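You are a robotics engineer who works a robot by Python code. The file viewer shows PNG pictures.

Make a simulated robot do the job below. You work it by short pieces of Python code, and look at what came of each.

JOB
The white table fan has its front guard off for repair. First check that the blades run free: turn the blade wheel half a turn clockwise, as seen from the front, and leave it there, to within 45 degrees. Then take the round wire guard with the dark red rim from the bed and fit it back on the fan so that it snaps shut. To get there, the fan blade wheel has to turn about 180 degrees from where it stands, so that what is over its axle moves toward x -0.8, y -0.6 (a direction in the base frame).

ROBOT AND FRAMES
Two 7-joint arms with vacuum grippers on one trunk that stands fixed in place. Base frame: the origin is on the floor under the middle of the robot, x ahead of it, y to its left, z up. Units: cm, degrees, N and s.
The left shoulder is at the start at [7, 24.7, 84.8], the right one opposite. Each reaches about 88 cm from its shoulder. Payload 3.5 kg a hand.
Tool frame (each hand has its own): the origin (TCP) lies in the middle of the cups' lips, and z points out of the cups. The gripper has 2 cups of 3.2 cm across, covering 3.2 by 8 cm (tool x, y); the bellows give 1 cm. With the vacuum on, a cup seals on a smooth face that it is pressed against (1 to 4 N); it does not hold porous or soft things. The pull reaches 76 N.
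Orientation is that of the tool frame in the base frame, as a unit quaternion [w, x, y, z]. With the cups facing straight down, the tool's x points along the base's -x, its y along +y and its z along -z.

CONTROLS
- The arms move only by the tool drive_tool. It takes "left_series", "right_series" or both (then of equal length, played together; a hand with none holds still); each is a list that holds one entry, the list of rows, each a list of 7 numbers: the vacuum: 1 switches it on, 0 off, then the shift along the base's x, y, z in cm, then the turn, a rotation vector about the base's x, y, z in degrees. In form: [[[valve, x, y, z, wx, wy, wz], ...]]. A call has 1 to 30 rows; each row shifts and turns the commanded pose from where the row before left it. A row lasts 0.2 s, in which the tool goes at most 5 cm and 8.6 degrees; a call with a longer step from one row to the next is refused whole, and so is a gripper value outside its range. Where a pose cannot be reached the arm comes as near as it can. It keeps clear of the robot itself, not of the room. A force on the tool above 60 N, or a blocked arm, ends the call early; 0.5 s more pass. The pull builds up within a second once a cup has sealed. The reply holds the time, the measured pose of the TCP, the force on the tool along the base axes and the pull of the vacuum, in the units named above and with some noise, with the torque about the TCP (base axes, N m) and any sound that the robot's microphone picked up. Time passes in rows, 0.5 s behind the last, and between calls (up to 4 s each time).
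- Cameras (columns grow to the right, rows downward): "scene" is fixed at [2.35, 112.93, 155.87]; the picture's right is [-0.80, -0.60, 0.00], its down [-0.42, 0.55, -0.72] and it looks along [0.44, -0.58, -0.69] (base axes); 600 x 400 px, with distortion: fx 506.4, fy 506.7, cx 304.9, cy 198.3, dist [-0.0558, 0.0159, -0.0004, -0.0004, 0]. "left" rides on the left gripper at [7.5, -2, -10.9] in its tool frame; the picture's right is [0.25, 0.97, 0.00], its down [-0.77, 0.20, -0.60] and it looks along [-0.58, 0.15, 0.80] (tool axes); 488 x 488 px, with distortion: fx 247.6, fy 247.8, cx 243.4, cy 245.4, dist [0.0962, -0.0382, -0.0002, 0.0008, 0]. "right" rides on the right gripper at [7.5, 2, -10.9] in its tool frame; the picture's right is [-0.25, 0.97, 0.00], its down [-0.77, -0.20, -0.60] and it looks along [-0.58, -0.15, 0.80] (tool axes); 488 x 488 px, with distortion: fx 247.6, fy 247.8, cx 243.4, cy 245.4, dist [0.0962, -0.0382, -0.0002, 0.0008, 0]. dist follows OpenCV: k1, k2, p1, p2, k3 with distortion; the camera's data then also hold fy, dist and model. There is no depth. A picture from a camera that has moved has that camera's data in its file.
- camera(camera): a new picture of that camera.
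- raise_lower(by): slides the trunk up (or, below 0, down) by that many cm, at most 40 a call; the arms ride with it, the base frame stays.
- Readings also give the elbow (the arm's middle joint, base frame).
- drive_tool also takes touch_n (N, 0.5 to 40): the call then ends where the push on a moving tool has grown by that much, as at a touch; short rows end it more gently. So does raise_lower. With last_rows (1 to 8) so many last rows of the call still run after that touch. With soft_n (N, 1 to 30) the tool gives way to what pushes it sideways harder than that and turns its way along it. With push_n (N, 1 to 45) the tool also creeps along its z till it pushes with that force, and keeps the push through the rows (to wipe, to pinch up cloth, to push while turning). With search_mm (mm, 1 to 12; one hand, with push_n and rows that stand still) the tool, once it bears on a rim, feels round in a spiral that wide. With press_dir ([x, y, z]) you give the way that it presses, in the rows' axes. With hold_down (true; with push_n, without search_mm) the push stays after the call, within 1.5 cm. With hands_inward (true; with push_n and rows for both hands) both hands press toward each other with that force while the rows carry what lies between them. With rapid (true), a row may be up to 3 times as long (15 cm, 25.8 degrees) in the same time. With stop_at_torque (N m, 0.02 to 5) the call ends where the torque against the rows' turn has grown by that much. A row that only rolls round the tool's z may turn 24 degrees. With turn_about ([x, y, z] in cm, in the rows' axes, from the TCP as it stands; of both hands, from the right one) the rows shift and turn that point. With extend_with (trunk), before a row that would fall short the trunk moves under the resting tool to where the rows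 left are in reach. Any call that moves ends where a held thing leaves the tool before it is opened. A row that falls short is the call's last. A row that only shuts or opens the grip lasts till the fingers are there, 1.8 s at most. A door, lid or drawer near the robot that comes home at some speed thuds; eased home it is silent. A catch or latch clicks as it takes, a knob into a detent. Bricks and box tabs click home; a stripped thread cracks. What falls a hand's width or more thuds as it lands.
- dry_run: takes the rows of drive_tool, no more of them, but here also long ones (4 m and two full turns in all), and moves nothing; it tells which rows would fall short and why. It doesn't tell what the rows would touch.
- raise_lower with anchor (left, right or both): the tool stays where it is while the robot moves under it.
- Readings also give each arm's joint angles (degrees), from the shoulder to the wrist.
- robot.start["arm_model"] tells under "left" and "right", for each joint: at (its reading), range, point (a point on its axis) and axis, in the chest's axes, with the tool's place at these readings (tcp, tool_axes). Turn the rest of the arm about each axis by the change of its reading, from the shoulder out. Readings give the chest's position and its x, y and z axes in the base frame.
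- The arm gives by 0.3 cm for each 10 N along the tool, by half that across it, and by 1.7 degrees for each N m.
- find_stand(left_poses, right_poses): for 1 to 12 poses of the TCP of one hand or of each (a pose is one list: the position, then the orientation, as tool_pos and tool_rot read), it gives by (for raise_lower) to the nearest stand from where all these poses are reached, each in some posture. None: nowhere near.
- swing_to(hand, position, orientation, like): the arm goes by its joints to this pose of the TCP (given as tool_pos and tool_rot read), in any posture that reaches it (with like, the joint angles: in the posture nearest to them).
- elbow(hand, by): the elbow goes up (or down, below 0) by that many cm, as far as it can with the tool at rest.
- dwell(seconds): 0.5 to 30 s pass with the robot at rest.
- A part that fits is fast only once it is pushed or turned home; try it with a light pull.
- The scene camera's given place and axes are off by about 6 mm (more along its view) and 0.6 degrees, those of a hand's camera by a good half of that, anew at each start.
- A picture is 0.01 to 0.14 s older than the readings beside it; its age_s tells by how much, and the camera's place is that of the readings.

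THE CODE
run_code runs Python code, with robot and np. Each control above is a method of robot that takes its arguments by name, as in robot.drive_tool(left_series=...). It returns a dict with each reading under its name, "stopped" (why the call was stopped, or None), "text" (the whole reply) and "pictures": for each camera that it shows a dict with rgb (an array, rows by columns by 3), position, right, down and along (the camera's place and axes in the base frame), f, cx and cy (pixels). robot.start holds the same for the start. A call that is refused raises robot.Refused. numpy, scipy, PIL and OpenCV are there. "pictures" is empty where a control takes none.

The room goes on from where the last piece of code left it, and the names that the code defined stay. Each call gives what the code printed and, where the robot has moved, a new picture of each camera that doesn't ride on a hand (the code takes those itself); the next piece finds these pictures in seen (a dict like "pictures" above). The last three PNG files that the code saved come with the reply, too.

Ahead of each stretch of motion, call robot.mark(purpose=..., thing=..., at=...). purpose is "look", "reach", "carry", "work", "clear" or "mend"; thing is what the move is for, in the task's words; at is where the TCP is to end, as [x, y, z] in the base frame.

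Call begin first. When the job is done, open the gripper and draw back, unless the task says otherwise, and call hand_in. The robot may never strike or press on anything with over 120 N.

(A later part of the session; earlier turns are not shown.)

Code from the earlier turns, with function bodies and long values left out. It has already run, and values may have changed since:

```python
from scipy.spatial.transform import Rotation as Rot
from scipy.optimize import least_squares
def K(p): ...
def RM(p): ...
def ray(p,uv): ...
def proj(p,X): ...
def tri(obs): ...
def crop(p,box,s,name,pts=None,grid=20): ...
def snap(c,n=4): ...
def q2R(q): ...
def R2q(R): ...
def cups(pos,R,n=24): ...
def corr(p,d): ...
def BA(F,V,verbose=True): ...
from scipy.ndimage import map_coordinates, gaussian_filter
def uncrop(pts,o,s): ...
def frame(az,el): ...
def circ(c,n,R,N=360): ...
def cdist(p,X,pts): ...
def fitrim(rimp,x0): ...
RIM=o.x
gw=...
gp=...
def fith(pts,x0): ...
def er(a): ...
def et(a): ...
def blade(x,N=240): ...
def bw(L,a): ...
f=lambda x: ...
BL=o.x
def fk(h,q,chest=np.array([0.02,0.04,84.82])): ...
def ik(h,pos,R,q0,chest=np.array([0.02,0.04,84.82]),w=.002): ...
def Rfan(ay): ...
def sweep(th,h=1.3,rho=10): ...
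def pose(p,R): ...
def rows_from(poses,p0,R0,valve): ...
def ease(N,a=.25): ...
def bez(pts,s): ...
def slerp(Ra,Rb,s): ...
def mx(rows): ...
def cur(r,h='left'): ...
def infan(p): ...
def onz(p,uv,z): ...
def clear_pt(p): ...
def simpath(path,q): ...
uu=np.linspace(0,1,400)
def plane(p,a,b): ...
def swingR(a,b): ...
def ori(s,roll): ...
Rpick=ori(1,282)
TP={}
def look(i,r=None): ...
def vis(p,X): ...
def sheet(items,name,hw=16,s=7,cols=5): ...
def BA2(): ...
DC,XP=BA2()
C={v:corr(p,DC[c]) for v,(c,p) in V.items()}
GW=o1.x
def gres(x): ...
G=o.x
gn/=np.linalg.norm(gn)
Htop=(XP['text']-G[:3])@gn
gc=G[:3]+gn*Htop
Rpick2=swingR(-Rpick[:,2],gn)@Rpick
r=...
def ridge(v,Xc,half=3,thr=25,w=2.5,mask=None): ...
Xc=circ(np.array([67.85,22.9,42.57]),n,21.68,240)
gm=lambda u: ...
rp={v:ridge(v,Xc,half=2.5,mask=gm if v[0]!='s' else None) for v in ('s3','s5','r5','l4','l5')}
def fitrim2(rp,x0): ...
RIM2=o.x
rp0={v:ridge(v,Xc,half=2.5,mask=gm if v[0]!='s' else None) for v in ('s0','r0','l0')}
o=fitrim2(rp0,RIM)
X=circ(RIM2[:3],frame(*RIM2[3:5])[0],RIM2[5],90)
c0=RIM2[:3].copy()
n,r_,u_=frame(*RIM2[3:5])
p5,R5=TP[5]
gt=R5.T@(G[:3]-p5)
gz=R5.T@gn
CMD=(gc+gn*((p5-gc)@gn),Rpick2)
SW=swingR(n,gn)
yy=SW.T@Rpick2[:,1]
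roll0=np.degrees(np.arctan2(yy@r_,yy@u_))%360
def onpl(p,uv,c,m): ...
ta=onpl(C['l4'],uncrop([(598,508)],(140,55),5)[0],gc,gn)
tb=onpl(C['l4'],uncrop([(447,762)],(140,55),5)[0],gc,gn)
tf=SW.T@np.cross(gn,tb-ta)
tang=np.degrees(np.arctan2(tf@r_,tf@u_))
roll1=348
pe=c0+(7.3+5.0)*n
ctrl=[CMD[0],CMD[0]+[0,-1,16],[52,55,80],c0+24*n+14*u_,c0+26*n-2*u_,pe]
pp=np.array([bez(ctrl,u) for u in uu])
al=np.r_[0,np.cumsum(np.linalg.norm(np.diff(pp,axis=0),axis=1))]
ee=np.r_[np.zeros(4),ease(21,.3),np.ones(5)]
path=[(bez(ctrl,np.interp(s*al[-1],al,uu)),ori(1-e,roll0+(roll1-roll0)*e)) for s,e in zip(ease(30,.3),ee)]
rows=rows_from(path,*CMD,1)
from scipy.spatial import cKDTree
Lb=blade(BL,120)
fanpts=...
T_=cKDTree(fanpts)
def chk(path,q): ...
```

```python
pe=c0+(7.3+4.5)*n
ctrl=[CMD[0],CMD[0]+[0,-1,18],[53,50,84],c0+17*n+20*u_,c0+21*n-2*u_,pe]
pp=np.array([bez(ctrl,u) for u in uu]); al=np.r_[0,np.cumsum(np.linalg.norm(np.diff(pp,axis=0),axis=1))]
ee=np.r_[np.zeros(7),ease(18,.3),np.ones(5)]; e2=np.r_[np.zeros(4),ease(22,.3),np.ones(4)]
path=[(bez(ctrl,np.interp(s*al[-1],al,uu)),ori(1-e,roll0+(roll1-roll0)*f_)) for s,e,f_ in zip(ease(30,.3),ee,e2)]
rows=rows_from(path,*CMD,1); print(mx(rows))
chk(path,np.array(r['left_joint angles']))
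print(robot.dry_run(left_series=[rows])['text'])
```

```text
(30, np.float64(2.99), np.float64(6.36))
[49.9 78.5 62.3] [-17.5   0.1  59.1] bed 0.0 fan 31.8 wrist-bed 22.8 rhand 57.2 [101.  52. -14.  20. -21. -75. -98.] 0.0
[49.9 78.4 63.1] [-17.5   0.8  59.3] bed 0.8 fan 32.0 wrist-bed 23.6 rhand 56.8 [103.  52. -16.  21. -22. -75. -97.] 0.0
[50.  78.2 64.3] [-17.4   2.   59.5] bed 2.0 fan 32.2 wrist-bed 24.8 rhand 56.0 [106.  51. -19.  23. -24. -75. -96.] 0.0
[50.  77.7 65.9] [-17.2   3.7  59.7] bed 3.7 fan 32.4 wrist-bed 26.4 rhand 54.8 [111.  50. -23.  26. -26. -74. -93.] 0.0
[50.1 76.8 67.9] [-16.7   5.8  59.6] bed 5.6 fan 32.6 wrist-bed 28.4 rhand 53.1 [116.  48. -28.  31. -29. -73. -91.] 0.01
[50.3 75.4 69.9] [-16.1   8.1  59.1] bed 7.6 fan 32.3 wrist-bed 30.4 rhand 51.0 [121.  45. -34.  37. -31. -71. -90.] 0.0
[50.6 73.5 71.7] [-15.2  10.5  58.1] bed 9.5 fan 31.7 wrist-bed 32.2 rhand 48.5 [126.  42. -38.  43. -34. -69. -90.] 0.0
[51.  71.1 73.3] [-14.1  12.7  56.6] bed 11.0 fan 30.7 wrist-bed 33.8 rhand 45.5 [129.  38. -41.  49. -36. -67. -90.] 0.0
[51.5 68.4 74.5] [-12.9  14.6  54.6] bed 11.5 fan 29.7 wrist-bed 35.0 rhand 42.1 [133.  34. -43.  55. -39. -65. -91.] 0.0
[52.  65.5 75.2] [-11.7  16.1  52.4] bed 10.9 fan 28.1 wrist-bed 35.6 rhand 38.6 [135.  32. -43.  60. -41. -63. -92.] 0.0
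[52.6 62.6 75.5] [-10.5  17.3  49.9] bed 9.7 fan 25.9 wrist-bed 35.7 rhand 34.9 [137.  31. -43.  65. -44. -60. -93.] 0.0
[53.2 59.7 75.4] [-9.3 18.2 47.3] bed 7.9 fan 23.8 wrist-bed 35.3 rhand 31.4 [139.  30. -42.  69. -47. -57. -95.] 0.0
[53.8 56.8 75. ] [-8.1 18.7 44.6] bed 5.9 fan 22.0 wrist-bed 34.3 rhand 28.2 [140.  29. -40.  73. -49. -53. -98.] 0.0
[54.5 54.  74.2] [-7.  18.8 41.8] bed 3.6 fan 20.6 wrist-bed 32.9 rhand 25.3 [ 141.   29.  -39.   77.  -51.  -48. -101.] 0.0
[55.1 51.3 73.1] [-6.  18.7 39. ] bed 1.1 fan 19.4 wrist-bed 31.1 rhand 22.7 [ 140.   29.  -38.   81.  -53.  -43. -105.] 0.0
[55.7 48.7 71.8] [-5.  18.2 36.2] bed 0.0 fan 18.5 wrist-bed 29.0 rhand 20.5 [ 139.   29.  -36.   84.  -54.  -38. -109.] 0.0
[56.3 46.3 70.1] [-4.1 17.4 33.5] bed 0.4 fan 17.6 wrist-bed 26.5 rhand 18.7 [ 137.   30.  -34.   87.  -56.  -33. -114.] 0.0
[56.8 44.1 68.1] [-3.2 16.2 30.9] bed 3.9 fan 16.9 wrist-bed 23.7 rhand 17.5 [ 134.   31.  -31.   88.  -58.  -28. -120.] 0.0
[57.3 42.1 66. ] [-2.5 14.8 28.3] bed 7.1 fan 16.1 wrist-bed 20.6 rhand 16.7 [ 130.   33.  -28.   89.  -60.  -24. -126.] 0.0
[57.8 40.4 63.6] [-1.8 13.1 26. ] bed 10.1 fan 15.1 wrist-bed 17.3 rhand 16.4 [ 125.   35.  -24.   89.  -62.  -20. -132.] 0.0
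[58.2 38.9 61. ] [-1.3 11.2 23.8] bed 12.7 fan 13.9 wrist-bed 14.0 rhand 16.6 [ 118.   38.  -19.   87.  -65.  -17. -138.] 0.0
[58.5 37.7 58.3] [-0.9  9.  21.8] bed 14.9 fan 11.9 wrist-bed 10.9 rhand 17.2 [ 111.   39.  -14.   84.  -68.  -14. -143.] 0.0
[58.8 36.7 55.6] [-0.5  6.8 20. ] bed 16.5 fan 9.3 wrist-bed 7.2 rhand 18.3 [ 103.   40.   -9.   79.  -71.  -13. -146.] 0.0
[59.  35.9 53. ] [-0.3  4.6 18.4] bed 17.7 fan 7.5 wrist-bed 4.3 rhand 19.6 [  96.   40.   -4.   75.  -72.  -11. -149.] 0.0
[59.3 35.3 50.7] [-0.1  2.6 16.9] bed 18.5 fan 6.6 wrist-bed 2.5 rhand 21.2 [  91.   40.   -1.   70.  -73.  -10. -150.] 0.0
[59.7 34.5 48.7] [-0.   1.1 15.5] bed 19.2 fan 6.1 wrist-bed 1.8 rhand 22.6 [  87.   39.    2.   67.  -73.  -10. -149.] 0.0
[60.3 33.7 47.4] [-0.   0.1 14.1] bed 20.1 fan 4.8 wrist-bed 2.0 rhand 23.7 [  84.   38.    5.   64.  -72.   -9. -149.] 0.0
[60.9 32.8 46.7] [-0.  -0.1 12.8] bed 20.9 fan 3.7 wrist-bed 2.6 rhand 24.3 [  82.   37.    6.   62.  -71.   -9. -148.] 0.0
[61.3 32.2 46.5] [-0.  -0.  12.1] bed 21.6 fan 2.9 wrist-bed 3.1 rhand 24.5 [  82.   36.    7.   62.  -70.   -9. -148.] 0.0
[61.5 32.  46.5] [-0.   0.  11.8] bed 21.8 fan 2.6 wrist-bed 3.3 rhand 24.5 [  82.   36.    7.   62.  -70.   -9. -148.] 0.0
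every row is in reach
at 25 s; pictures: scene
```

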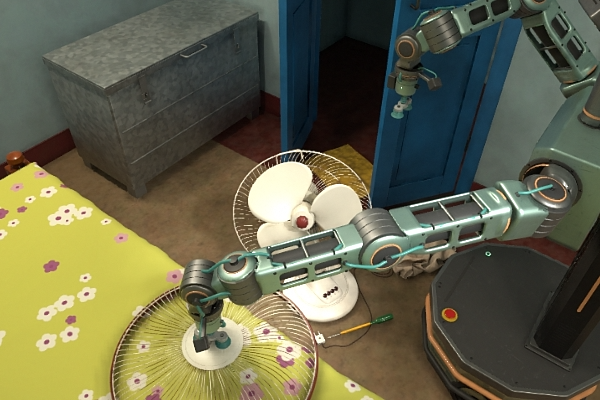

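```python
ctrl=[CMD[0],CMD[0]+[0,-1,20],[55,42,88],c0+14*n+22*u_,c0+21*n-2*u_,pe]
pp=np.array([bez(ctrl,u) for u in uu]); al=np.r_[0,np.cumsum(np.linalg.norm(np.diff(pp,axis=0),axis=1))]
ee=np.r_[np.zeros(8),ease(18,.3),np.ones(4)]; e2=np.r_[np.zeros(4),ease(22,.3),np.ones(4)]
path=[(bez(ctrl,np.interp(s*al[-1],al,uu)),ori(1-e,roll0+(roll1-roll0)*f_)) for s,e,f_ in zip(ease(30,.3),ee,e2)]
rows=rows_from(path,*CMD,1); print(mx(rows))
chk(path,np.array(r['left_joint angles']))
print(robot.dry_run(left_series=[rows])['text'])
```

```text
(30, np.float64(3.19), np.float64(6.36))
[49.9 78.5 62.3] [-17.5   0.1  59.1] bed 0.0 fan 31.8 wrist-bed 22.8 rhand 57.2 [101.  52. -14.  20. -21. -75. -98.] 0.0
[49.9 78.4 63.1] [-17.5   0.9  59.3] bed 0.9 fan 32.0 wrist-bed 23.6 rhand 56.7 [103.  52. -16.  21. -22. -75. -97.] 0.0
[50.  78.1 64.5] [-17.4   2.2  59.6] bed 2.2 fan 32.2 wrist-bed 25.0 rhand 55.9 [107.  51. -19.  23. -24. -75. -96.] 0.0
[50.  77.6 66.2] [-17.1   4.   59.7] bed 3.9 fan 32.5 wrist-bed 26.7 rhand 54.6 [111.  50. -24.  27. -26. -74. -93.] 0.0
[50.2 76.7 68.2] [-16.7   6.2  59.6] bed 6.0 fan 32.6 wrist-bed 28.7 rhand 52.8 [116.  48. -29.  31. -29. -73. -91.] 0.01
[50.4 75.2 70.4] [-16.    8.7  59. ] bed 8.1 fan 32.4 wrist-bed 30.9 rhand 50.6 [122.  45. -34.  37. -32. -72. -90.] 0.0
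[50.7 73.2 72.4] [-15.1  11.2  58. ] bed 10.2 fan 31.7 wrist-bed 32.9 rhand 48.0 [126.  41. -38.  44. -34. -70. -89.] 0.0
[51.2 70.7 74.2] [-14.1  13.6  56.4] bed 12.0 fan 30.8 wrist-bed 34.7 rhand 45.0 [130.  36. -42.  50. -36. -68. -90.] 0.0
[51.7 67.9 75.7] [-12.9  15.9  54.5] bed 13.3 fan 29.8 wrist-bed 36.2 rhand 41.8 [133.  32. -44.  55. -39. -66. -90.] 0.0
[52.3 65.  76.7] [-11.7  17.8  52.2] bed 13.7 fan 27.9 wrist-bed 37.2 rhand 38.2 [135.  29. -44.  60. -41. -64. -91.] 0.0
[53.  61.9 77.3] [-10.4  19.3  49.8] bed 13.1 fan 25.5 wrist-bed 37.7 rhand 34.5 [138.  27. -44.  65. -43. -62. -92.] 0.0
[53.7 58.8 77.6] [-9.2 20.5 47.1] bed 11.8 fan 23.3 wrist-bed 37.8 rhand 30.8 [140.  26. -43.  69. -45. -59. -94.] 0.0
[54.4 55.7 77.5] [-8.  21.4 44.3] bed 9.9 fan 21.4 wrist-bed 37.3 rhand 27.2 [141.  25. -41.  73. -48. -55. -95.] 0.0
[55.1 52.7 76.9] [-6.8 21.9 41.3] bed 7.8 fan 19.8 wrist-bed 36.4 rhand 24.0 [142.  24. -40.  77. -50. -51. -98.] 0.0
[55.8 49.7 76. ] [-5.7 21.9 38.4] bed 5.3 fan 18.7 wrist-bed 35.0 rhand 21.0 [ 142.   23.  -38.   81.  -51.  -46. -101.] 0.0
[56.5 46.9 74.7] [-4.6 21.6 35.4] bed 2.8 fan 17.8 wrist-bed 33.2 rhand 18.6 [ 141.   23.  -37.   85.  -53.  -41. -105.] 0.0
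[57.2 44.3 73. ] [-3.6 20.8 32.4] bed 2.1 fan 17.0 wrist-bed 30.9 rhand 16.6 [ 139.   24.  -35.   88.  -54.  -35. -110.] 0.0
[57.8 41.9 70.9] [-2.8 19.6 29.6] bed 4.8 fan 15.8 wrist-bed 28.2 rhand 15.4 [ 137.   24.  -32.   90.  -56.  -29. -115.] 0.0
[58.3 39.9 68.5] [-2. 18. 27.] bed 8.0 fan 14.7 wrist-bed 25.1 rhand 14.8 [ 133.   26.  -30.   91.  -58.  -24. -121.] 0.0
[58.8 38.3 65.8] [-1.4 16.  24.6] bed 10.9 fan 13.7 wrist-bed 21.8 rhand 14.8 [ 128.   28.  -26.   92.  -60.  -19. -128.] 0.0
[59.1 37.  62.9] [-0.9 13.7 22.5] bed 13.5 fan 12.8 wrist-bed 18.1 rhand 15.4 [ 123.   31.  -22.   90.  -63.  -15. -135.] 0.0
[59.3 36.1 59.9] [-0.6 11.1 20.6] bed 15.5 fan 11.3 wrist-bed 14.5 rhand 16.3 [ 116.   33.  -18.   87.  -66.  -12. -140.] 0.0
[59.4 35.5 56.9] [-0.3  8.4 19.1] bed 17.1 fan 9.4 wrist-bed 10.4 rhand 17.6 [ 108.   36.  -13.   83.  -69.  -10. -145.] 0.0
[59.5 35.1 54. ] [-0.2  5.9 17.8] bed 18.1 fan 7.5 wrist-bed 6.5 rhand 19.0 [ 100.   37.   -8.   78.  -72.   -9. -148.] 0.0
[59.6 34.8 51.4] [-0.1  3.5 16.6] bed 18.8 fan 6.3 wrist-bed 3.7 rhand 20.6 [  93.   38.   -4.   72.  -74.   -8. -149.] 0.0
[59.8 34.4 49.2] [-0.   1.6 15.5] bed 19.4 fan 5.8 wrist-bed 2.2 rhand 22.2 [  88.   38.   -0.   67.  -74.   -8. -149.] 0.0
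[60.3 33.7 47.6] [-0.   0.3 14.2] bed 20.0 fan 4.9 wrist-bed 1.9 rhand 23.5 [  84.   37.    2.   64.  -73.   -8. -148.] 0.0
[60.9 32.8 46.8] [-0.  -0.1 12.9] bed 20.9 fan 3.7 wrist-bed 2.4 rhand 24.2 [  82.   36.    4.   62.  -73.   -7. -147.] 0.0
[61.3 32.2 46.5] [-0.  -0.1 12.1] bed 21.5 fan 2.9 wrist-bed 3.0 rhand 24.5 [  82.   35.    5.   61.  -72.   -7. -147.] 0.0
[61.5 32.  46.5] [-0.   0.  11.8] bed 21.8 fan 2.6 wrist-bed 3.2 rhand 24.5 [  82.   35.    5.   61.  -71.   -7. -147.] 0.0
every row is in reach
at 25 s; pictures: scene
```

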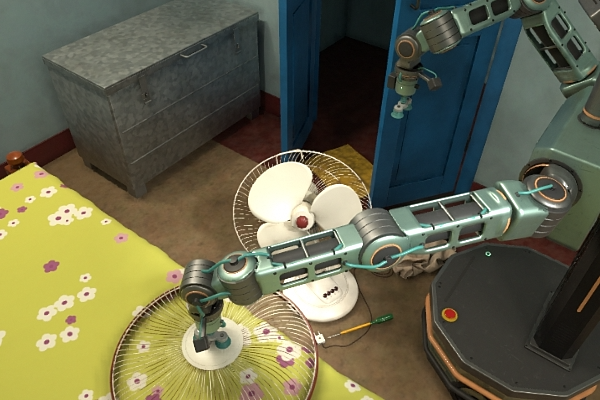

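```python
pe=c0+(7.3+6)*n; ctrl[-1]=pe
pp=np.array([bez(ctrl,u) for u in uu]); al=np.r_[0,np.cumsum(np.linalg.norm(np.diff(pp,axis=0),axis=1))]
ee=np.r_[np.zeros(10),ease(16,.3),np.ones(4)]
path=[(bez(ctrl,np.interp(s*al[-1],al,uu)),ori(1-e,roll0+(roll1-roll0)*f_)) for s,e,f_ in zip(ease(30,.3),ee,e2)]
rows=rows_from(path,*CMD,1); print(mx(rows))
rims=[circ(p+R@gt-1.9*(R@gz),R@gz,22.5,180) for p,R in path]
mb=min(np.min(np.hypot(np.maximum(0,61-q_[:,1]),np.maximum(0,q_[:,2]-52.7))) for q_ in rims[4:]); mf=[round(T_.query(q_)[0].min(),1) for q_ in rims]; print(mb,np.array(mf))
d=robot.dry_run(left_series=[rows])['text'];print(d)
if 'every row' in d and mb>3.5 and min(mf)>3.5 and mx(rows)[2]<8.5:
    robot.mark(purpose='carry',thing='round wire guard with the dark red rim',at=[float(v) for v in c0+7.6*n])
    r=robot.drive_tool(left_series=[rows]); print(r['stopped'],r['text']); CMD=path[-1]; print(CMD[0])
    look(6,r); p,R=TP[6]
    XG=circ(p+R@gt,R@gz,G[5],120)
    crop(C['l6'],(0,0,488,488),2,'a.png',pts=[vis(C['l6'],XG),vis(C['l6'],X),vis(C['l6'],circ(p+R@gt+R@gz*G[6],R@gz,G[7],40))])
    crop(C['r6'],(240,60,460,310),4,'b.png',pts=[vis(C['r6'],XG),vis(C['r6'],X)])
    crop(C['s6'],(220,135,400,335),5,'c.png',pts=[vis(C['s6'],XG),vis(C['s6'],X)])
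```

```text
(30, np.float64(3.14), np.float64(6.87))
2.180858904339465 [31.8 32.  32.2 32.5 32.6 32.4 31.8 30.9 29.8 28.2 25.8 23.2 20.7 18.6
 17.  16.  15.3 14.5 13.6 12.9 12.2 11.5 10.5  8.3  7.   6.5  6.2  5.2
  4.4  4.1]
every row is in reach
at 25 s; pictures: scene
```

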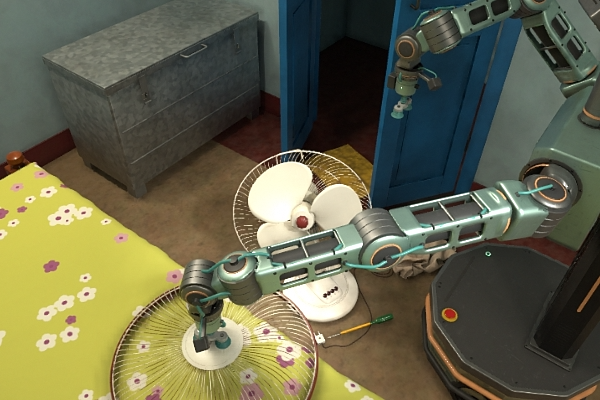

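```python
ctrl=[CMD[0],CMD[0]+[0,-1,20],[56,39,92],c0+12*n+25*u_,c0+21*n-2*u_,pe]
pp=np.array([bez(ctrl,u) for u in uu]); al=np.r_[0,np.cumsum(np.linalg.norm(np.diff(pp,axis=0),axis=1))]
ee=np.r_[np.zeros(9),ease(17,.3),np.ones(4)]
path=[(bez(ctrl,np.interp(s*al[-1],al,uu)),ori(1-e,roll0+(roll1-roll0)*f_)) for s,e,f_ in zip(ease(30,.3),ee,e2)]
rows=rows_from(path,*CMD,1); print(mx(rows))
rims=[circ(p+R@gt-1.9*(R@gz),R@gz,22.5,180) for p,R in path]
mb=min(np.min(np.hypot(np.maximum(0,61-q_[:,1]),np.maximum(0,q_[:,2]-52.7))) for q_ in rims[4:]); mf=[round(T_.query(q_)[0].min(),1) for q_ in rims]; mh=min(np.linalg.norm(q_-[48,6.5,81.6],axis=1).min() for q_ in rims); print(mb,mh,np.array(mf))
d=robot.dry_run(left_series=[rows])['text'];print(d)
if 'every row' in d and mb>3.5 and min(mf)>3.5 and mh>10 and mx(rows)[2]<8.5:
    robot.mark(purpose='carry',thing='round wire guard with the dark red rim',at=[float(v) for v in c0+7.6*n])
    r=robot.drive_tool(left_series=[rows]); print(r['stopped'],r['text']); CMD=path[-1]; print(CMD[0])
    look(6,r); p,R=TP[6]
    XG=circ(p+R@gt,R@gz,G[5],120)
    crop(C['l6'],(0,0,488,488),2,'a.png',pts=[vis(C['l6'],XG),vis(C['l6'],X),vis(C['l6'],circ(p+R@gt+R@gz*G[6],R@gz,G[7],40))])
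    crop(C['r6'],(240,60,460,310),4,'b.png',pts=[vis(C['r6'],XG),vis(C['r6'],X)])
    crop(C['s6'],(220,135,400,335),5,'c.png',pts=[vis(C['s6'],XG),vis(C['s6'],X)])
```

```text
(30, np.float64(3.3), np.float64(6.6))
4.516279392283037 13.272665947332436 [31.8 32.  32.2 32.5 32.6 32.3 31.7 30.9 29.9 27.9 25.5 23.1 21.1 19.6
 18.7 18.  16.9 15.9 15.  14.  13.  11.4  9.3  7.4  6.4  6.2  6.2  5.2
  4.4  4.1]
every row is in reach
None time_s: 31.5
left_tool_pos: [60.81, 33.27, 47.16]
left_tool_rot: [0.566, 0.747, 0.326, 0.119]
left_ft_force: [0.8, -0.4, -4.0]
left_ft_torque: [0.14, 0.12, 0.01]
left_pull: 75.0
left_joint angles: [82.9, 37.9, 7.2, 63.2, -70.2, -10.5, -149.4]
left_elbow: [34.86, 46.21, 78.07]
right_tool_pos: [48.1, 6.54, 81.56]
right_tool_rot: [0.0, 0.001, 1.0, 0.0]
right_ft_force: [0.5, -0.3, -0.5]
right_ft_torque: [-0.01, -0.02, -0.05]
right_pull: 0.1
right_joint angles: [137.6, -8.4, 64.4, 80.7, 64.6, -51.5, 0.1]
right_elbow: [31.29, -16.8, 109.67]
left joints allow a turn about the tool's z of: [30.0, -360.0]
trunk travel left (down, up): [-34.4, 49.6]
chest position: [0.03, 0.14, 84.92]
chest axes: [[1.0, 0.0, -0.0004], [0.0, 1.0, -0.0006], [0.0004, 0.0006, 1.0]]
[60.675 33.116 46.986]
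at 32 s; pictures: scene, a.png, b.png, c.png
```

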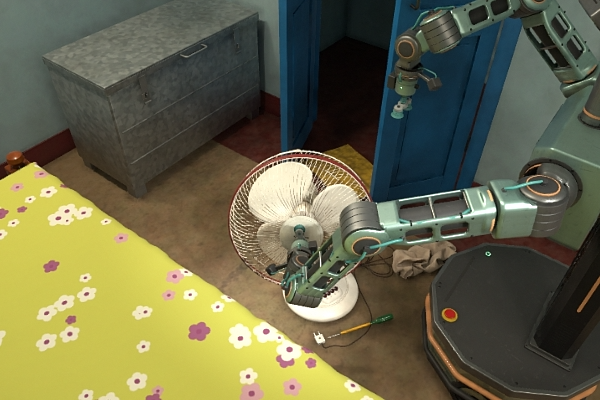

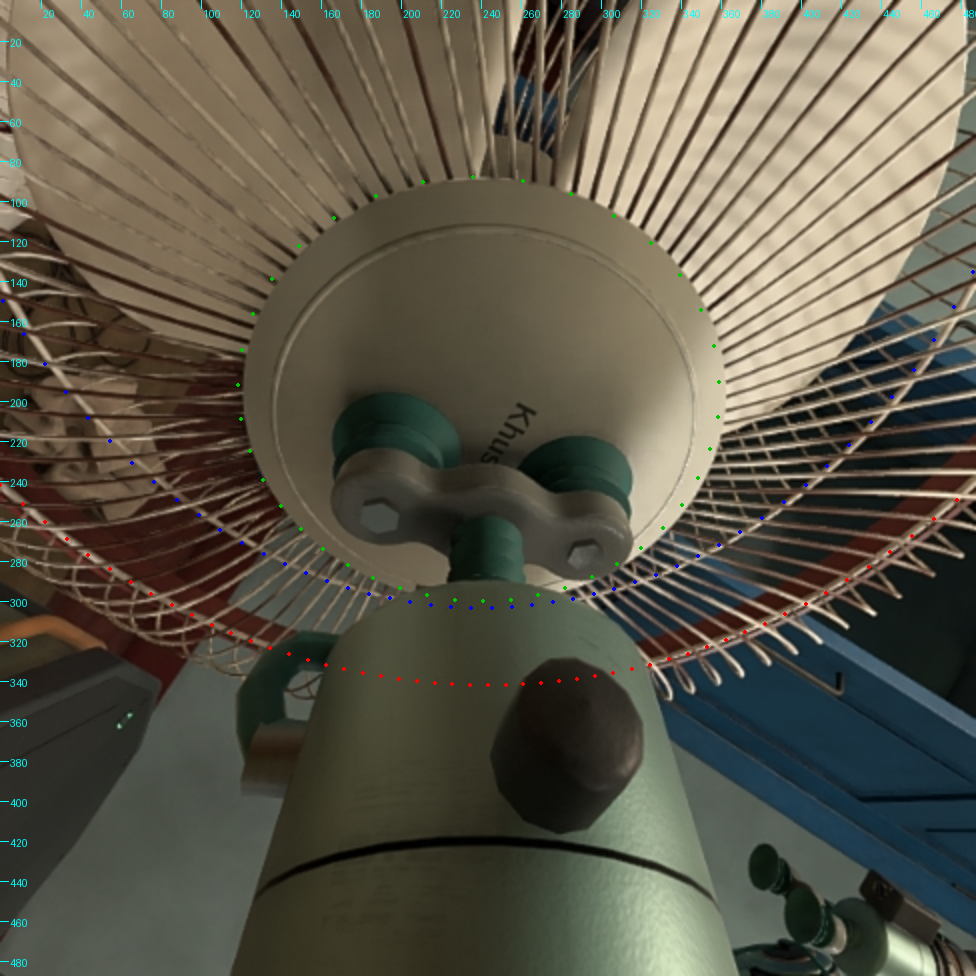

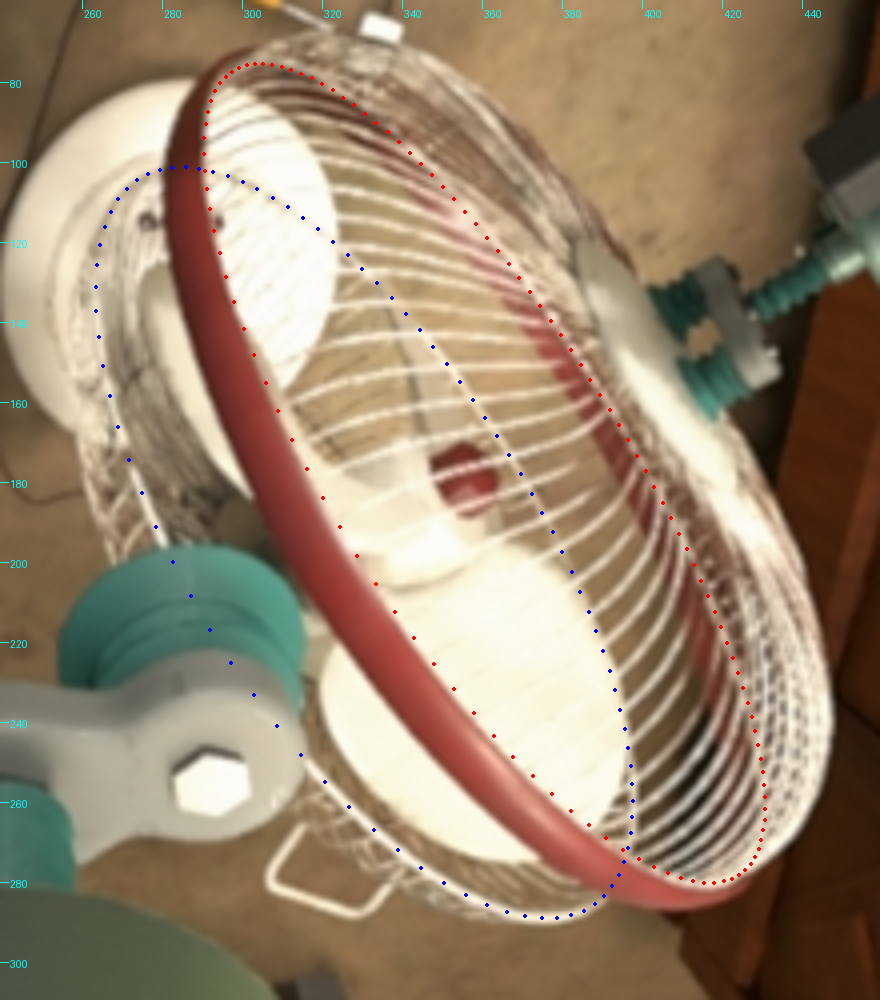

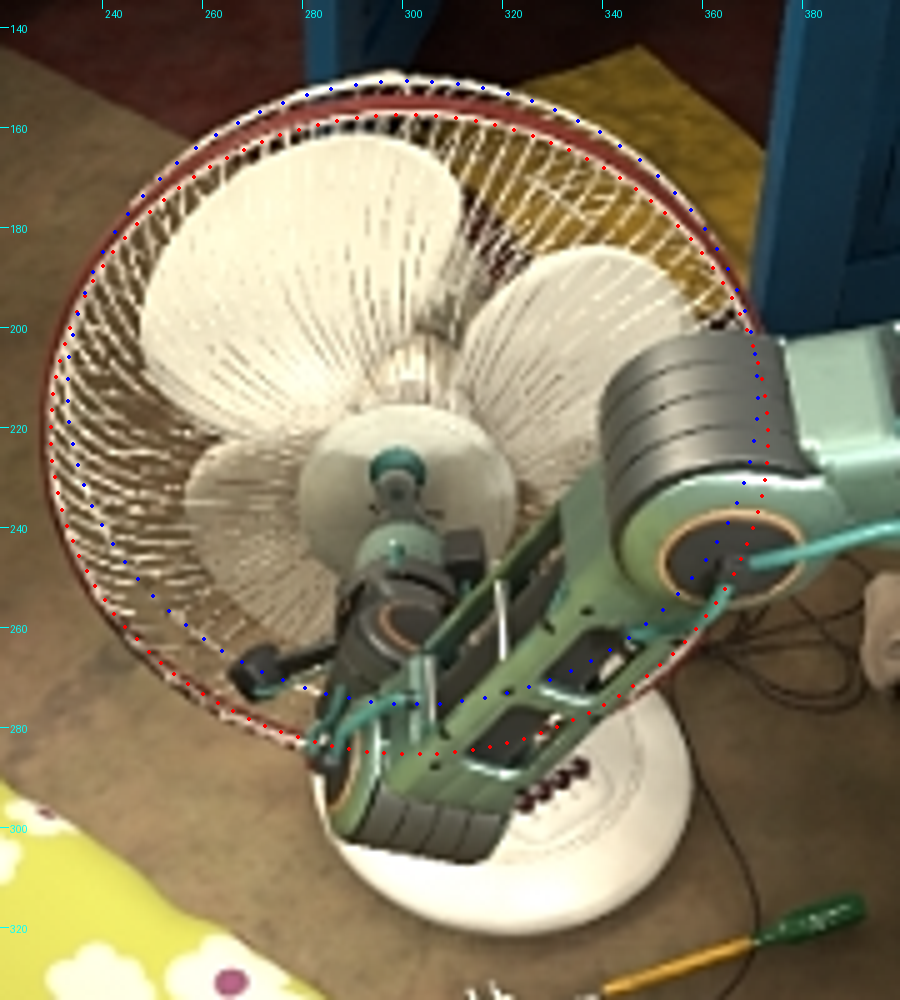

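```python
p,R=TP[6]
armmask=lambda u:(u[0]>275 and u[1]>198)
XG=circ(p+R@gt,R@gz,G[5],300); Xc=circ(c0,n,RIM2[5],300)
gw6={'s6':ridge('s6',XG,half=1.5,w=2,mask=armmask),'l6':ridge('l6',XG,half=2.5,thr=15,mask=lambda u:110<u[0]<330),'r6':ridge('r6',XG,half=1.5,thr=15)}
gp6={'l6':uncrop([(243,395),(262,305),(320,235),(400,191),(490,178),(580,194),(655,240),(708,310),(726,400),(712,470),(670,532),(258,475),(290,525)],(0,0),2)}
def edge(v,Xc,half=4,mask=None):
    p=C[v]; g=p['rgb'].astype(float).mean(2); U=proj(p,Xc); return U
def gres6(x):
    g=frame(x[3],x[4])[0]
    return np.concatenate([cdist(C[v],circ(x[:3],g,x[5],720),gw6[v]) for v in gw6]+[cdist(C[v],circ(x[:3]+g*G[6],g,G[7],720),gp6[v]) for v in gp6])
o=least_squares(gres6,np.r_[p+R@gt,RIM2[3:5],21.65],loss='cauchy',f_scale=.4);G6=o.x;print(G6,np.median(abs(o.fun)),{v:len(gw6[v]) for v in gw6})
print('guard in fan',infan(G6[:3]),'kin',infan(p+R@gt),np.degrees([(R@gz)@r_,(R@gz)@u_]),'tcp',infan(p))
rp6={'s6':ridge('s6',Xc,half=1.2,w=2,mask=lambda u:u[1]>175),'r6':ridge('r6',Xc,half=2,mask=lambda u:gm(u) or (u[0]>300 and u[1]<250) or (u[0]>388)),'l6':ridge('l6',Xc,half=2.5,thr=15,mask=lambda u:130<u[0]<330),'s3':rp['s3'],'r5':rp['r5'],'l5':rp['l5']}
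o=fitrim2(rp6,RIM2);RIM6=o.x;print(RIM6,np.median(abs(o.fun)),infan(RIM6[:3]))
crop(C['l6'],(0,120,160,360),5,'a.png',pts=[gw6['l6'],rp6['l6']])
crop(C['l6'],(310,120,488,360),5,'b.png',pts=[gw6['l6'],rp6['l6']])
g6=frame(*G6[3:5])[0]
crop(C['r6'],(260,60,460,310),5,'c.png',pts=[gw6['r6'],proj(C['r6'],circ(G6[:3]-1.8*g6,g6,22.2,120)),proj(C['r6'],circ(G6[:3],g6,22.1,120))])
```

```text
[ 64.691  27.634  44.715 125.493  19.288  21.633] 0.1705972596978792 {'s6': 149, 'l6': 57, 'r6': 142}
guard in fan [-0.093  0.121  6.137] kin [-0.081  0.034  6.114] [ 0.034 -0.498] tcp [-0.199  0.148 13.403]
[ 67.931  22.898  42.589 125.388  19.414  21.645] 0.07779416875942026 [0.013 0.027 0.019]
at 32 s; pictures: a.png, b.png, c.png
```

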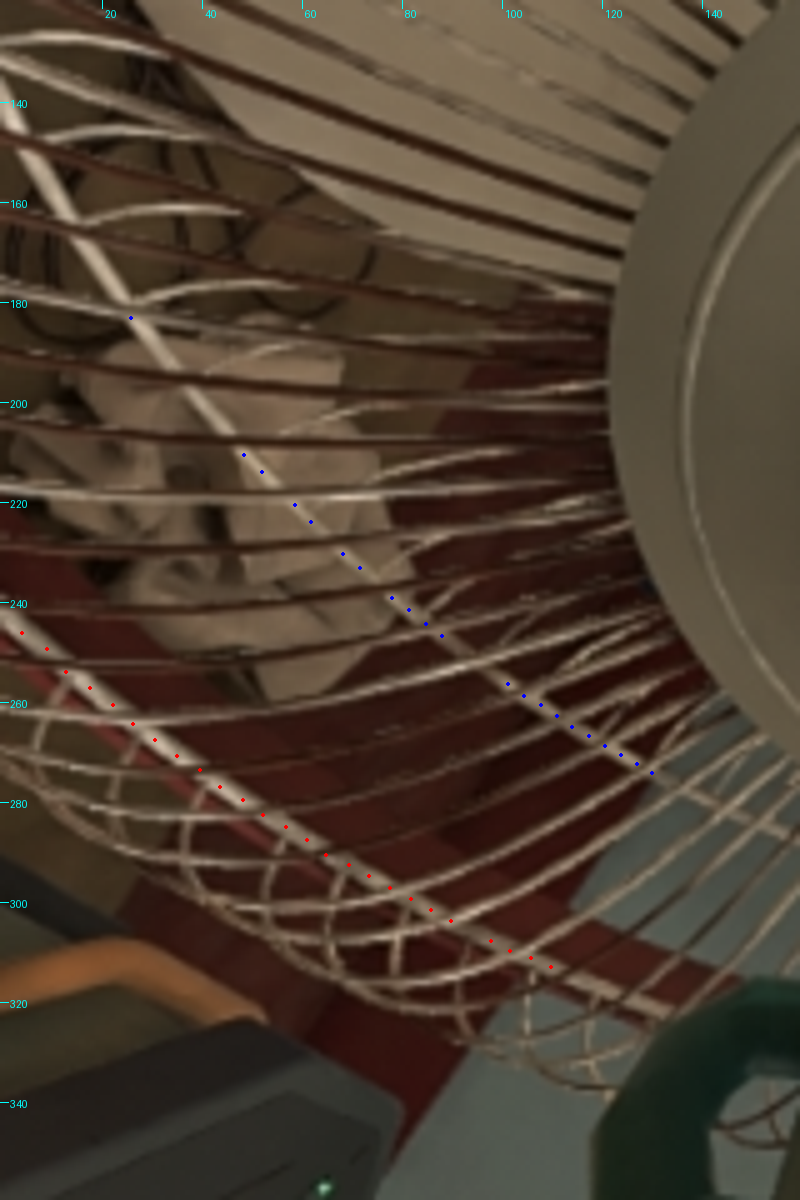

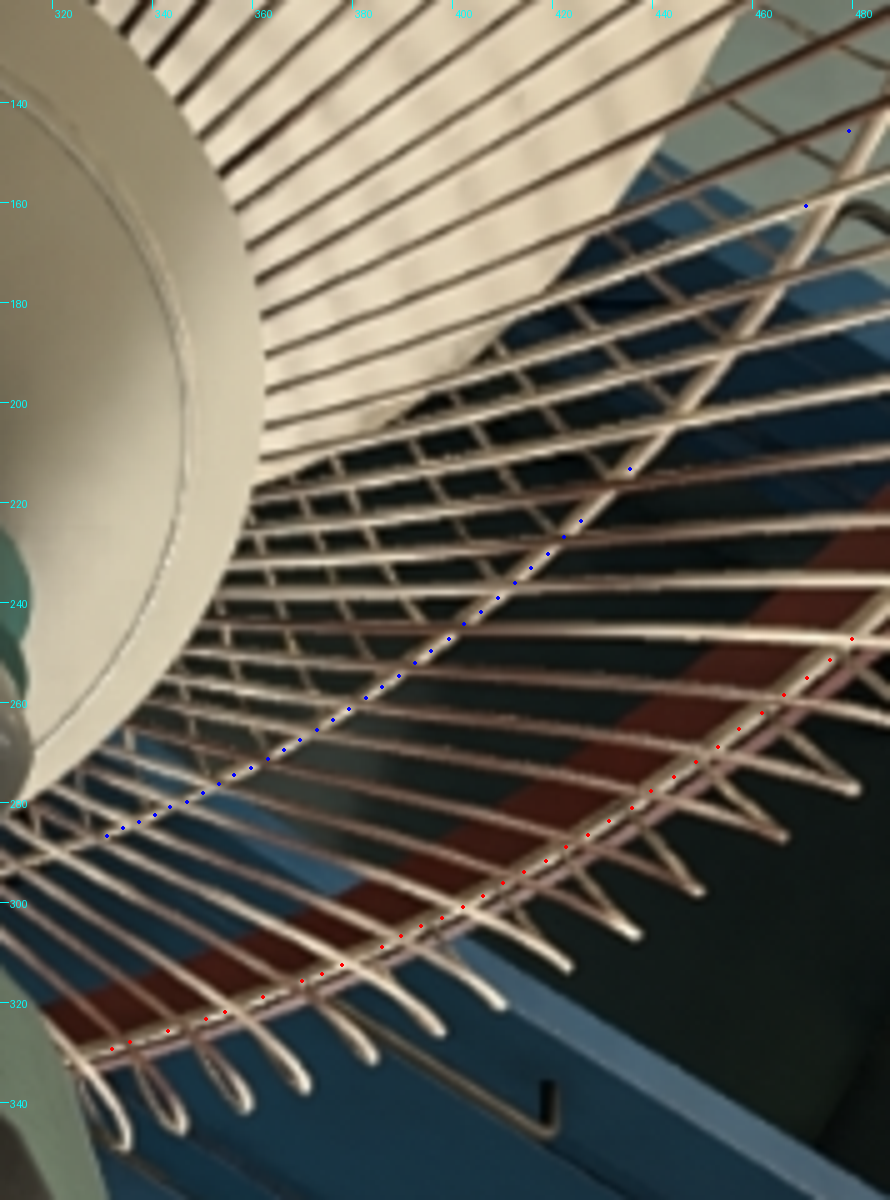

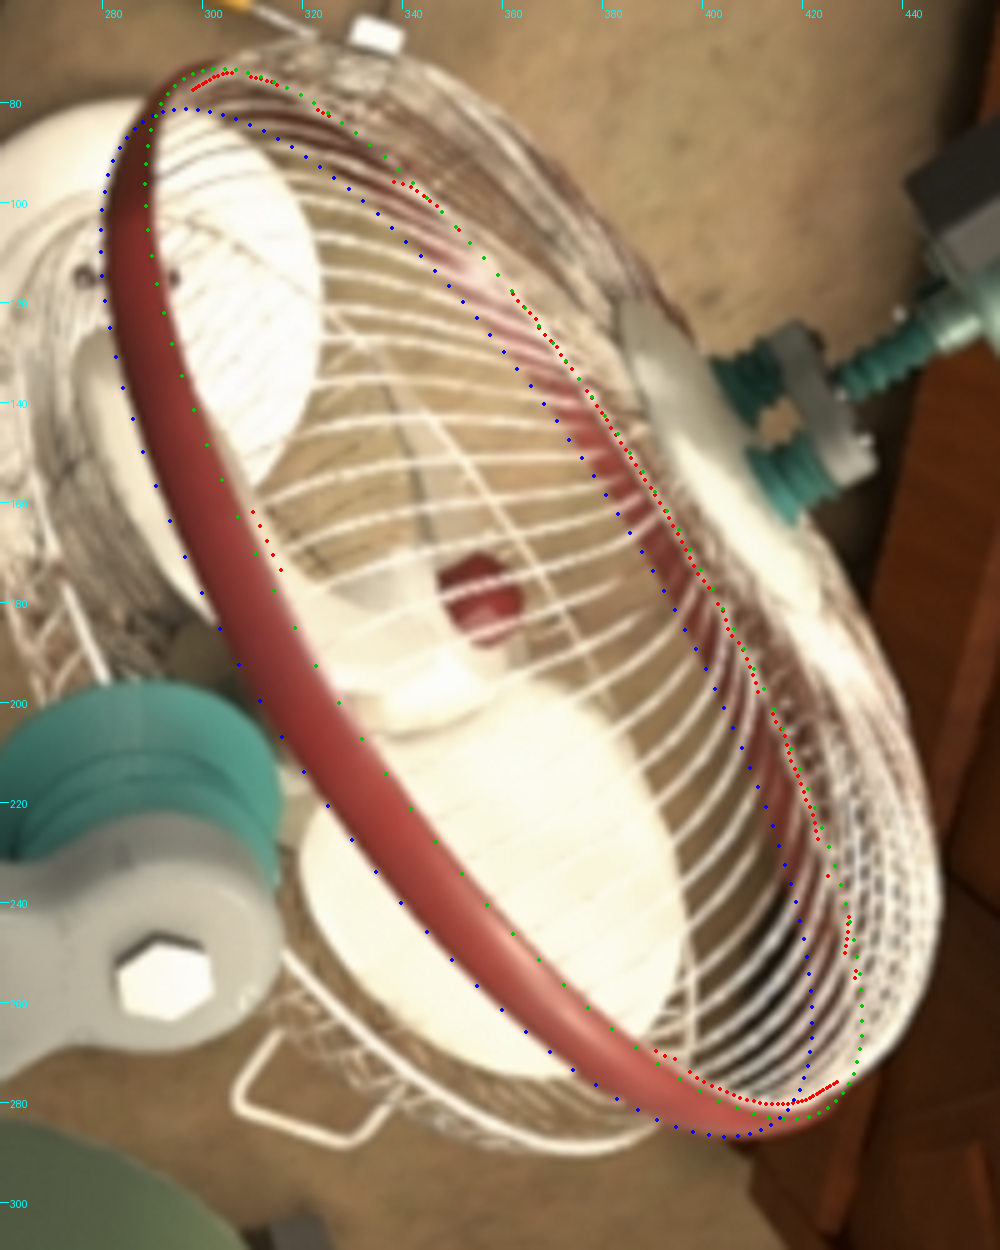

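```python
pc,Rc=CMD
ds=[.4,.9,1.4,1.9,2.4,2.9,3.35,3.75,4.1,4.4,4.65,4.85,5.05,5.25,5.45,5.65,5.85,6.05]
ax=np.cross(n,u_)
path=[(pc-d*n+min(1,(i+1)/5)*(0.1*r_-0.04*u_),Rot.from_rotvec(ax*np.radians(.25)*min(1,(i+1)/5)).as_matrix()@Rc) for i,d in enumerate(ds)]
rows=rows_from(path,*CMD,1)
robot.mark(purpose='carry',thing='round wire guard with the dark red rim',at=[float(v) for v in c0+7.7*n])
r=robot.drive_tool(left_series=[rows],touch_n=4); print(r['text'])
def rep(r,i):
    look(i,r); p,R=TP[i]; k=str(i)
    print('ring in fan',infan(p+R@gt),'tcp',infan(p),'F(r,u,n)',(np.array(r['left_ft_force'])-[0,0,-4])@np.array([r_,u_,n]).T,'T',(np.array(r['left_ft_torque'])-[.14,.11,0])@np.array([r_,u_,n]).T)
    XG=circ(p+R@gt,R@gz,G[5],120)
    crop(C['l'+k],(0,120,488,400),2,'a.png',pts=[vis(C['l'+k],X)])
    crop(C['r'+k],(230,60,450,310),4,'b.png',pts=[vis(C['r'+k],XG),vis(C['r'+k],X)])
    crop(C['s'+k],(220,135,400,335),4,'c.png')
rep(r,7)
```

```text
time_s: 35.7
left_tool_pos: [63.97, 28.72, 45.26]
left_tool_rot: [0.566, 0.747, 0.329, 0.118]
left_ft_force: [3.8, -1.1, -0.7]
left_ft_torque: [0.02, 0.12, 0.12]
left_pull: 75.4
left_joint angles: [78.9, 32.3, 11.4, 57.1, -66.5, -7.9, -145.9]
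left_elbow: [36.47, 43.17, 76.15]
right_tool_pos: [48.11, 6.5, 81.55]
right_tool_rot: [0.0, 0.002, 1.0, 0.0]
right_ft_force: [-0.3, -0.5, -0.7]
right_ft_torque: [0.01, 0.01, -0.04]
right_pull: 0.0
right_joint angles: [137.6, -8.4, 64.4, 80.8, 64.6, -51.5, 0.1]
right_elbow: [31.29, -16.8, 109.67]
left joints allow a turn about the tool's z of: [40.0, -360.0]
trunk travel left (down, up): [-34.5, 49.5]
chest position: [0.04, 0.13, 84.92]
chest axes: [[1.0, -0.0005, -0.0004], [0.0005, 1.0, -0.0005], [0.0004, 0.0005, 1.0]]
heard: snap, click
stopped in row 18 (left hand): the force on the tool changed by as much as was asked; the commanded pose now lies on the row's line, as far along as the tool got
ring in fan [-0.028  0.075  0.258] tcp [-0.135  0.201  7.547] F(r,u,n) [-2.458  4.144 -1.824] T [0.092 0.087 0.113]
at 36 s; pictures: scene, a.png, b.png, c.png
```

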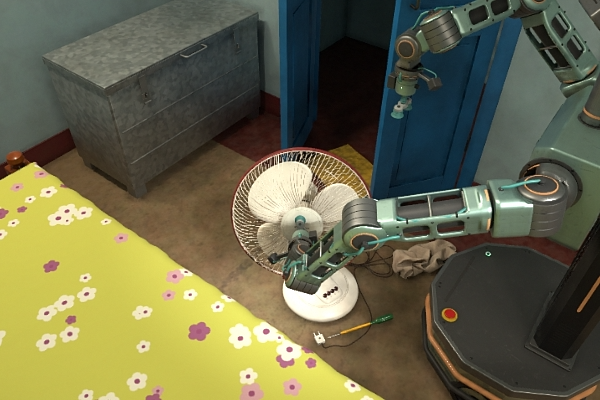

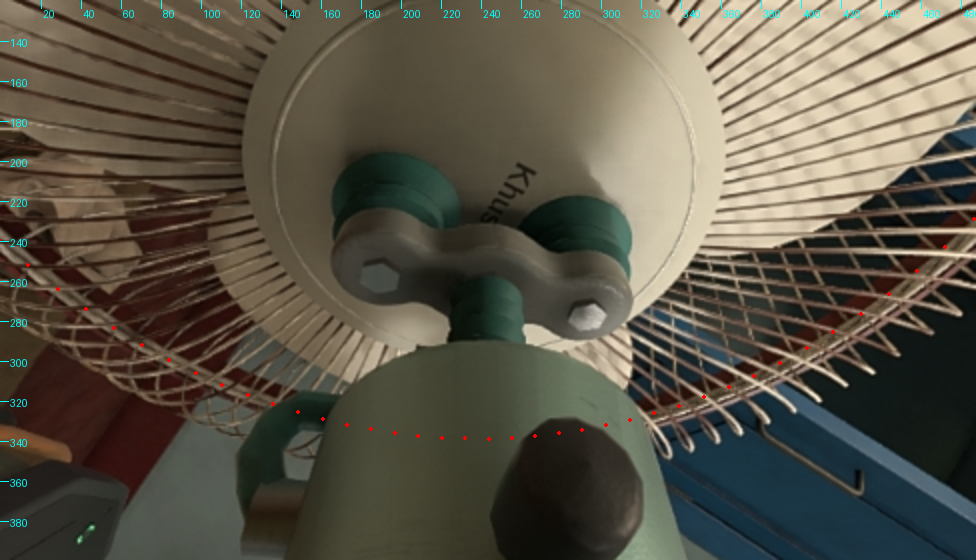

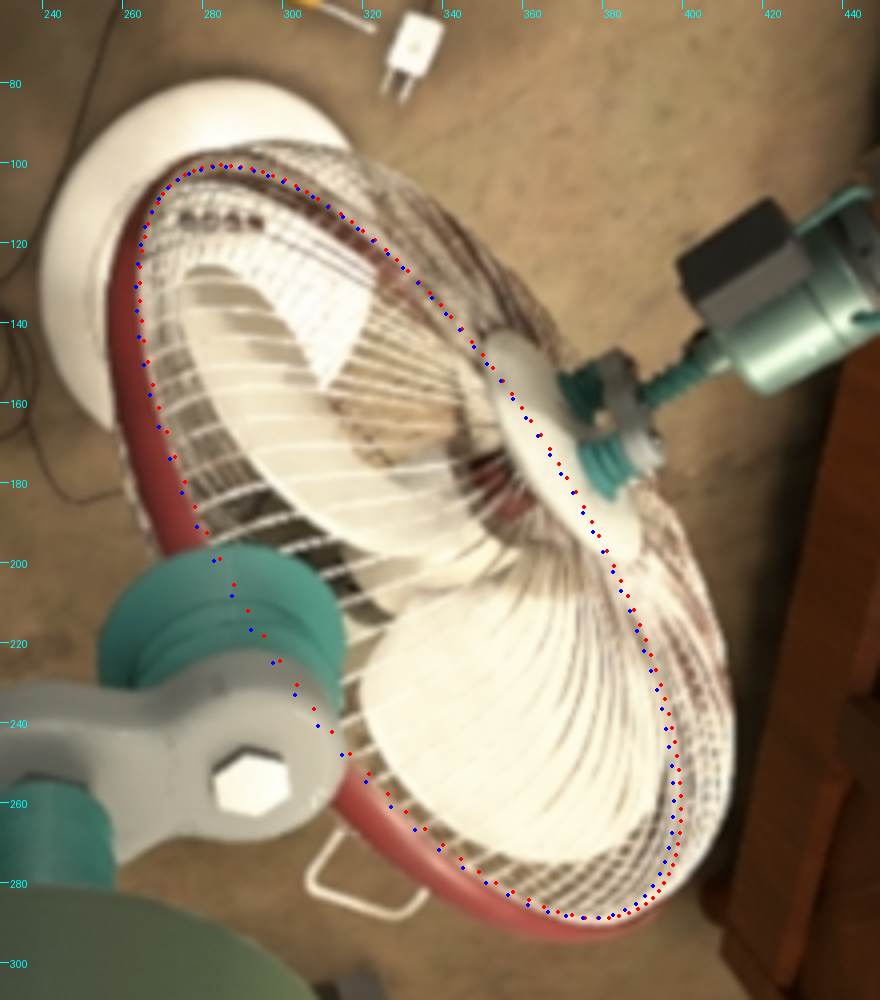

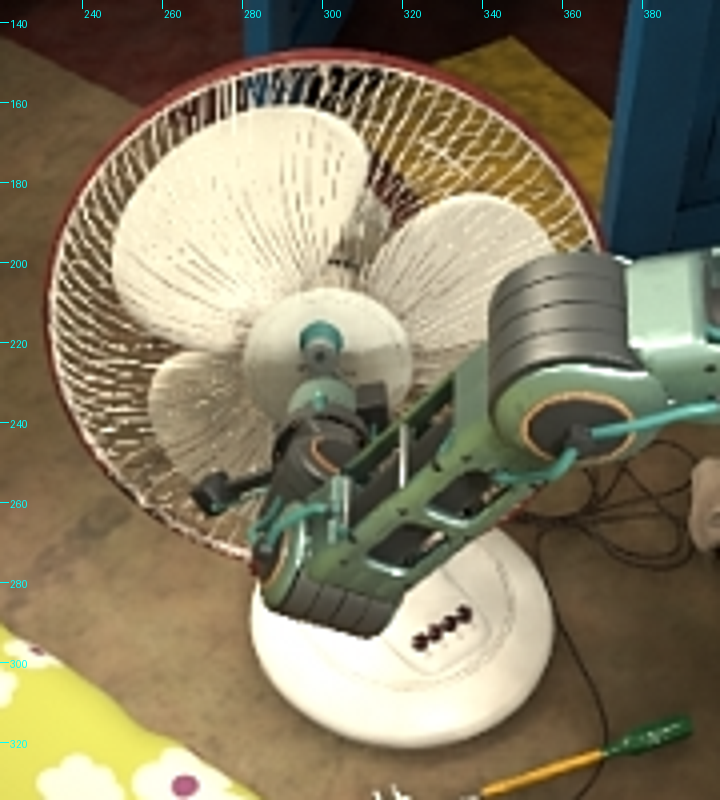

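```python
B=np.array([r_,u_,n]).T
robot.mark(purpose='work',thing='round wire guard with the dark red rim',at=[float(v) for v in TP[7][0]+.2*n])
rows=[[1]+[float(v) for v in .05*n]+[0,0,0]]*4+[[1,0,0,0,0,0,0]]*3
r=robot.drive_tool(left_series=[rows],touch_n=5); print(r['text'])
rep(r,8)
```

```text
time_s: 37.3
left_tool_pos: [63.96, 28.73, 45.27]
left_tool_rot: [0.566, 0.747, 0.329, 0.117]
left_ft_force: [6.8, -3.9, -2.5]
left_mean force: [6.06, -2.81, -2.09]
left_ft_torque: [-0.05, 0.18, 0.1]
left_pull: 75.8
left_joint angles: [78.8, 32.3, 11.4, 57.0, -66.5, -7.9, -145.9]
left_elbow: [36.44, 42.93, 75.97]
right_tool_pos: [48.12, 6.52, 81.55]
right_tool_rot: [0.0, 0.001, 1.0, 0.0]
right_ft_force: [0.5, 0.3, 0.4]
right_mean force: [-0.13, 0.3, 0.07]
right_ft_torque: [0.02, 0.02, -0.01]
right_pull: 0.0
right_joint angles: [137.6, -8.4, 64.4, 80.7, 64.6, -51.5, 0.1]
right_elbow: [31.29, -16.8, 109.67]
left joints allow a turn about the tool's z of: [40.0, -360.0]
trunk travel left (down, up): [-34.5, 49.5]
chest position: [0.05, 0.12, 84.92]
chest axes: [[1.0, -0.0001, -0.0006], [0.0001, 1.0, -0.0003], [0.0006, 0.0003, 1.0]]
ring in fan [-0.014  0.077  0.275] tcp [-0.133  0.206  7.563] F(r,u,n) [-3.279  3.785 -6.215] T [0.114 0.039 0.191]
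at 37 s; pictures: scene, a.png, b.png, c.png
```

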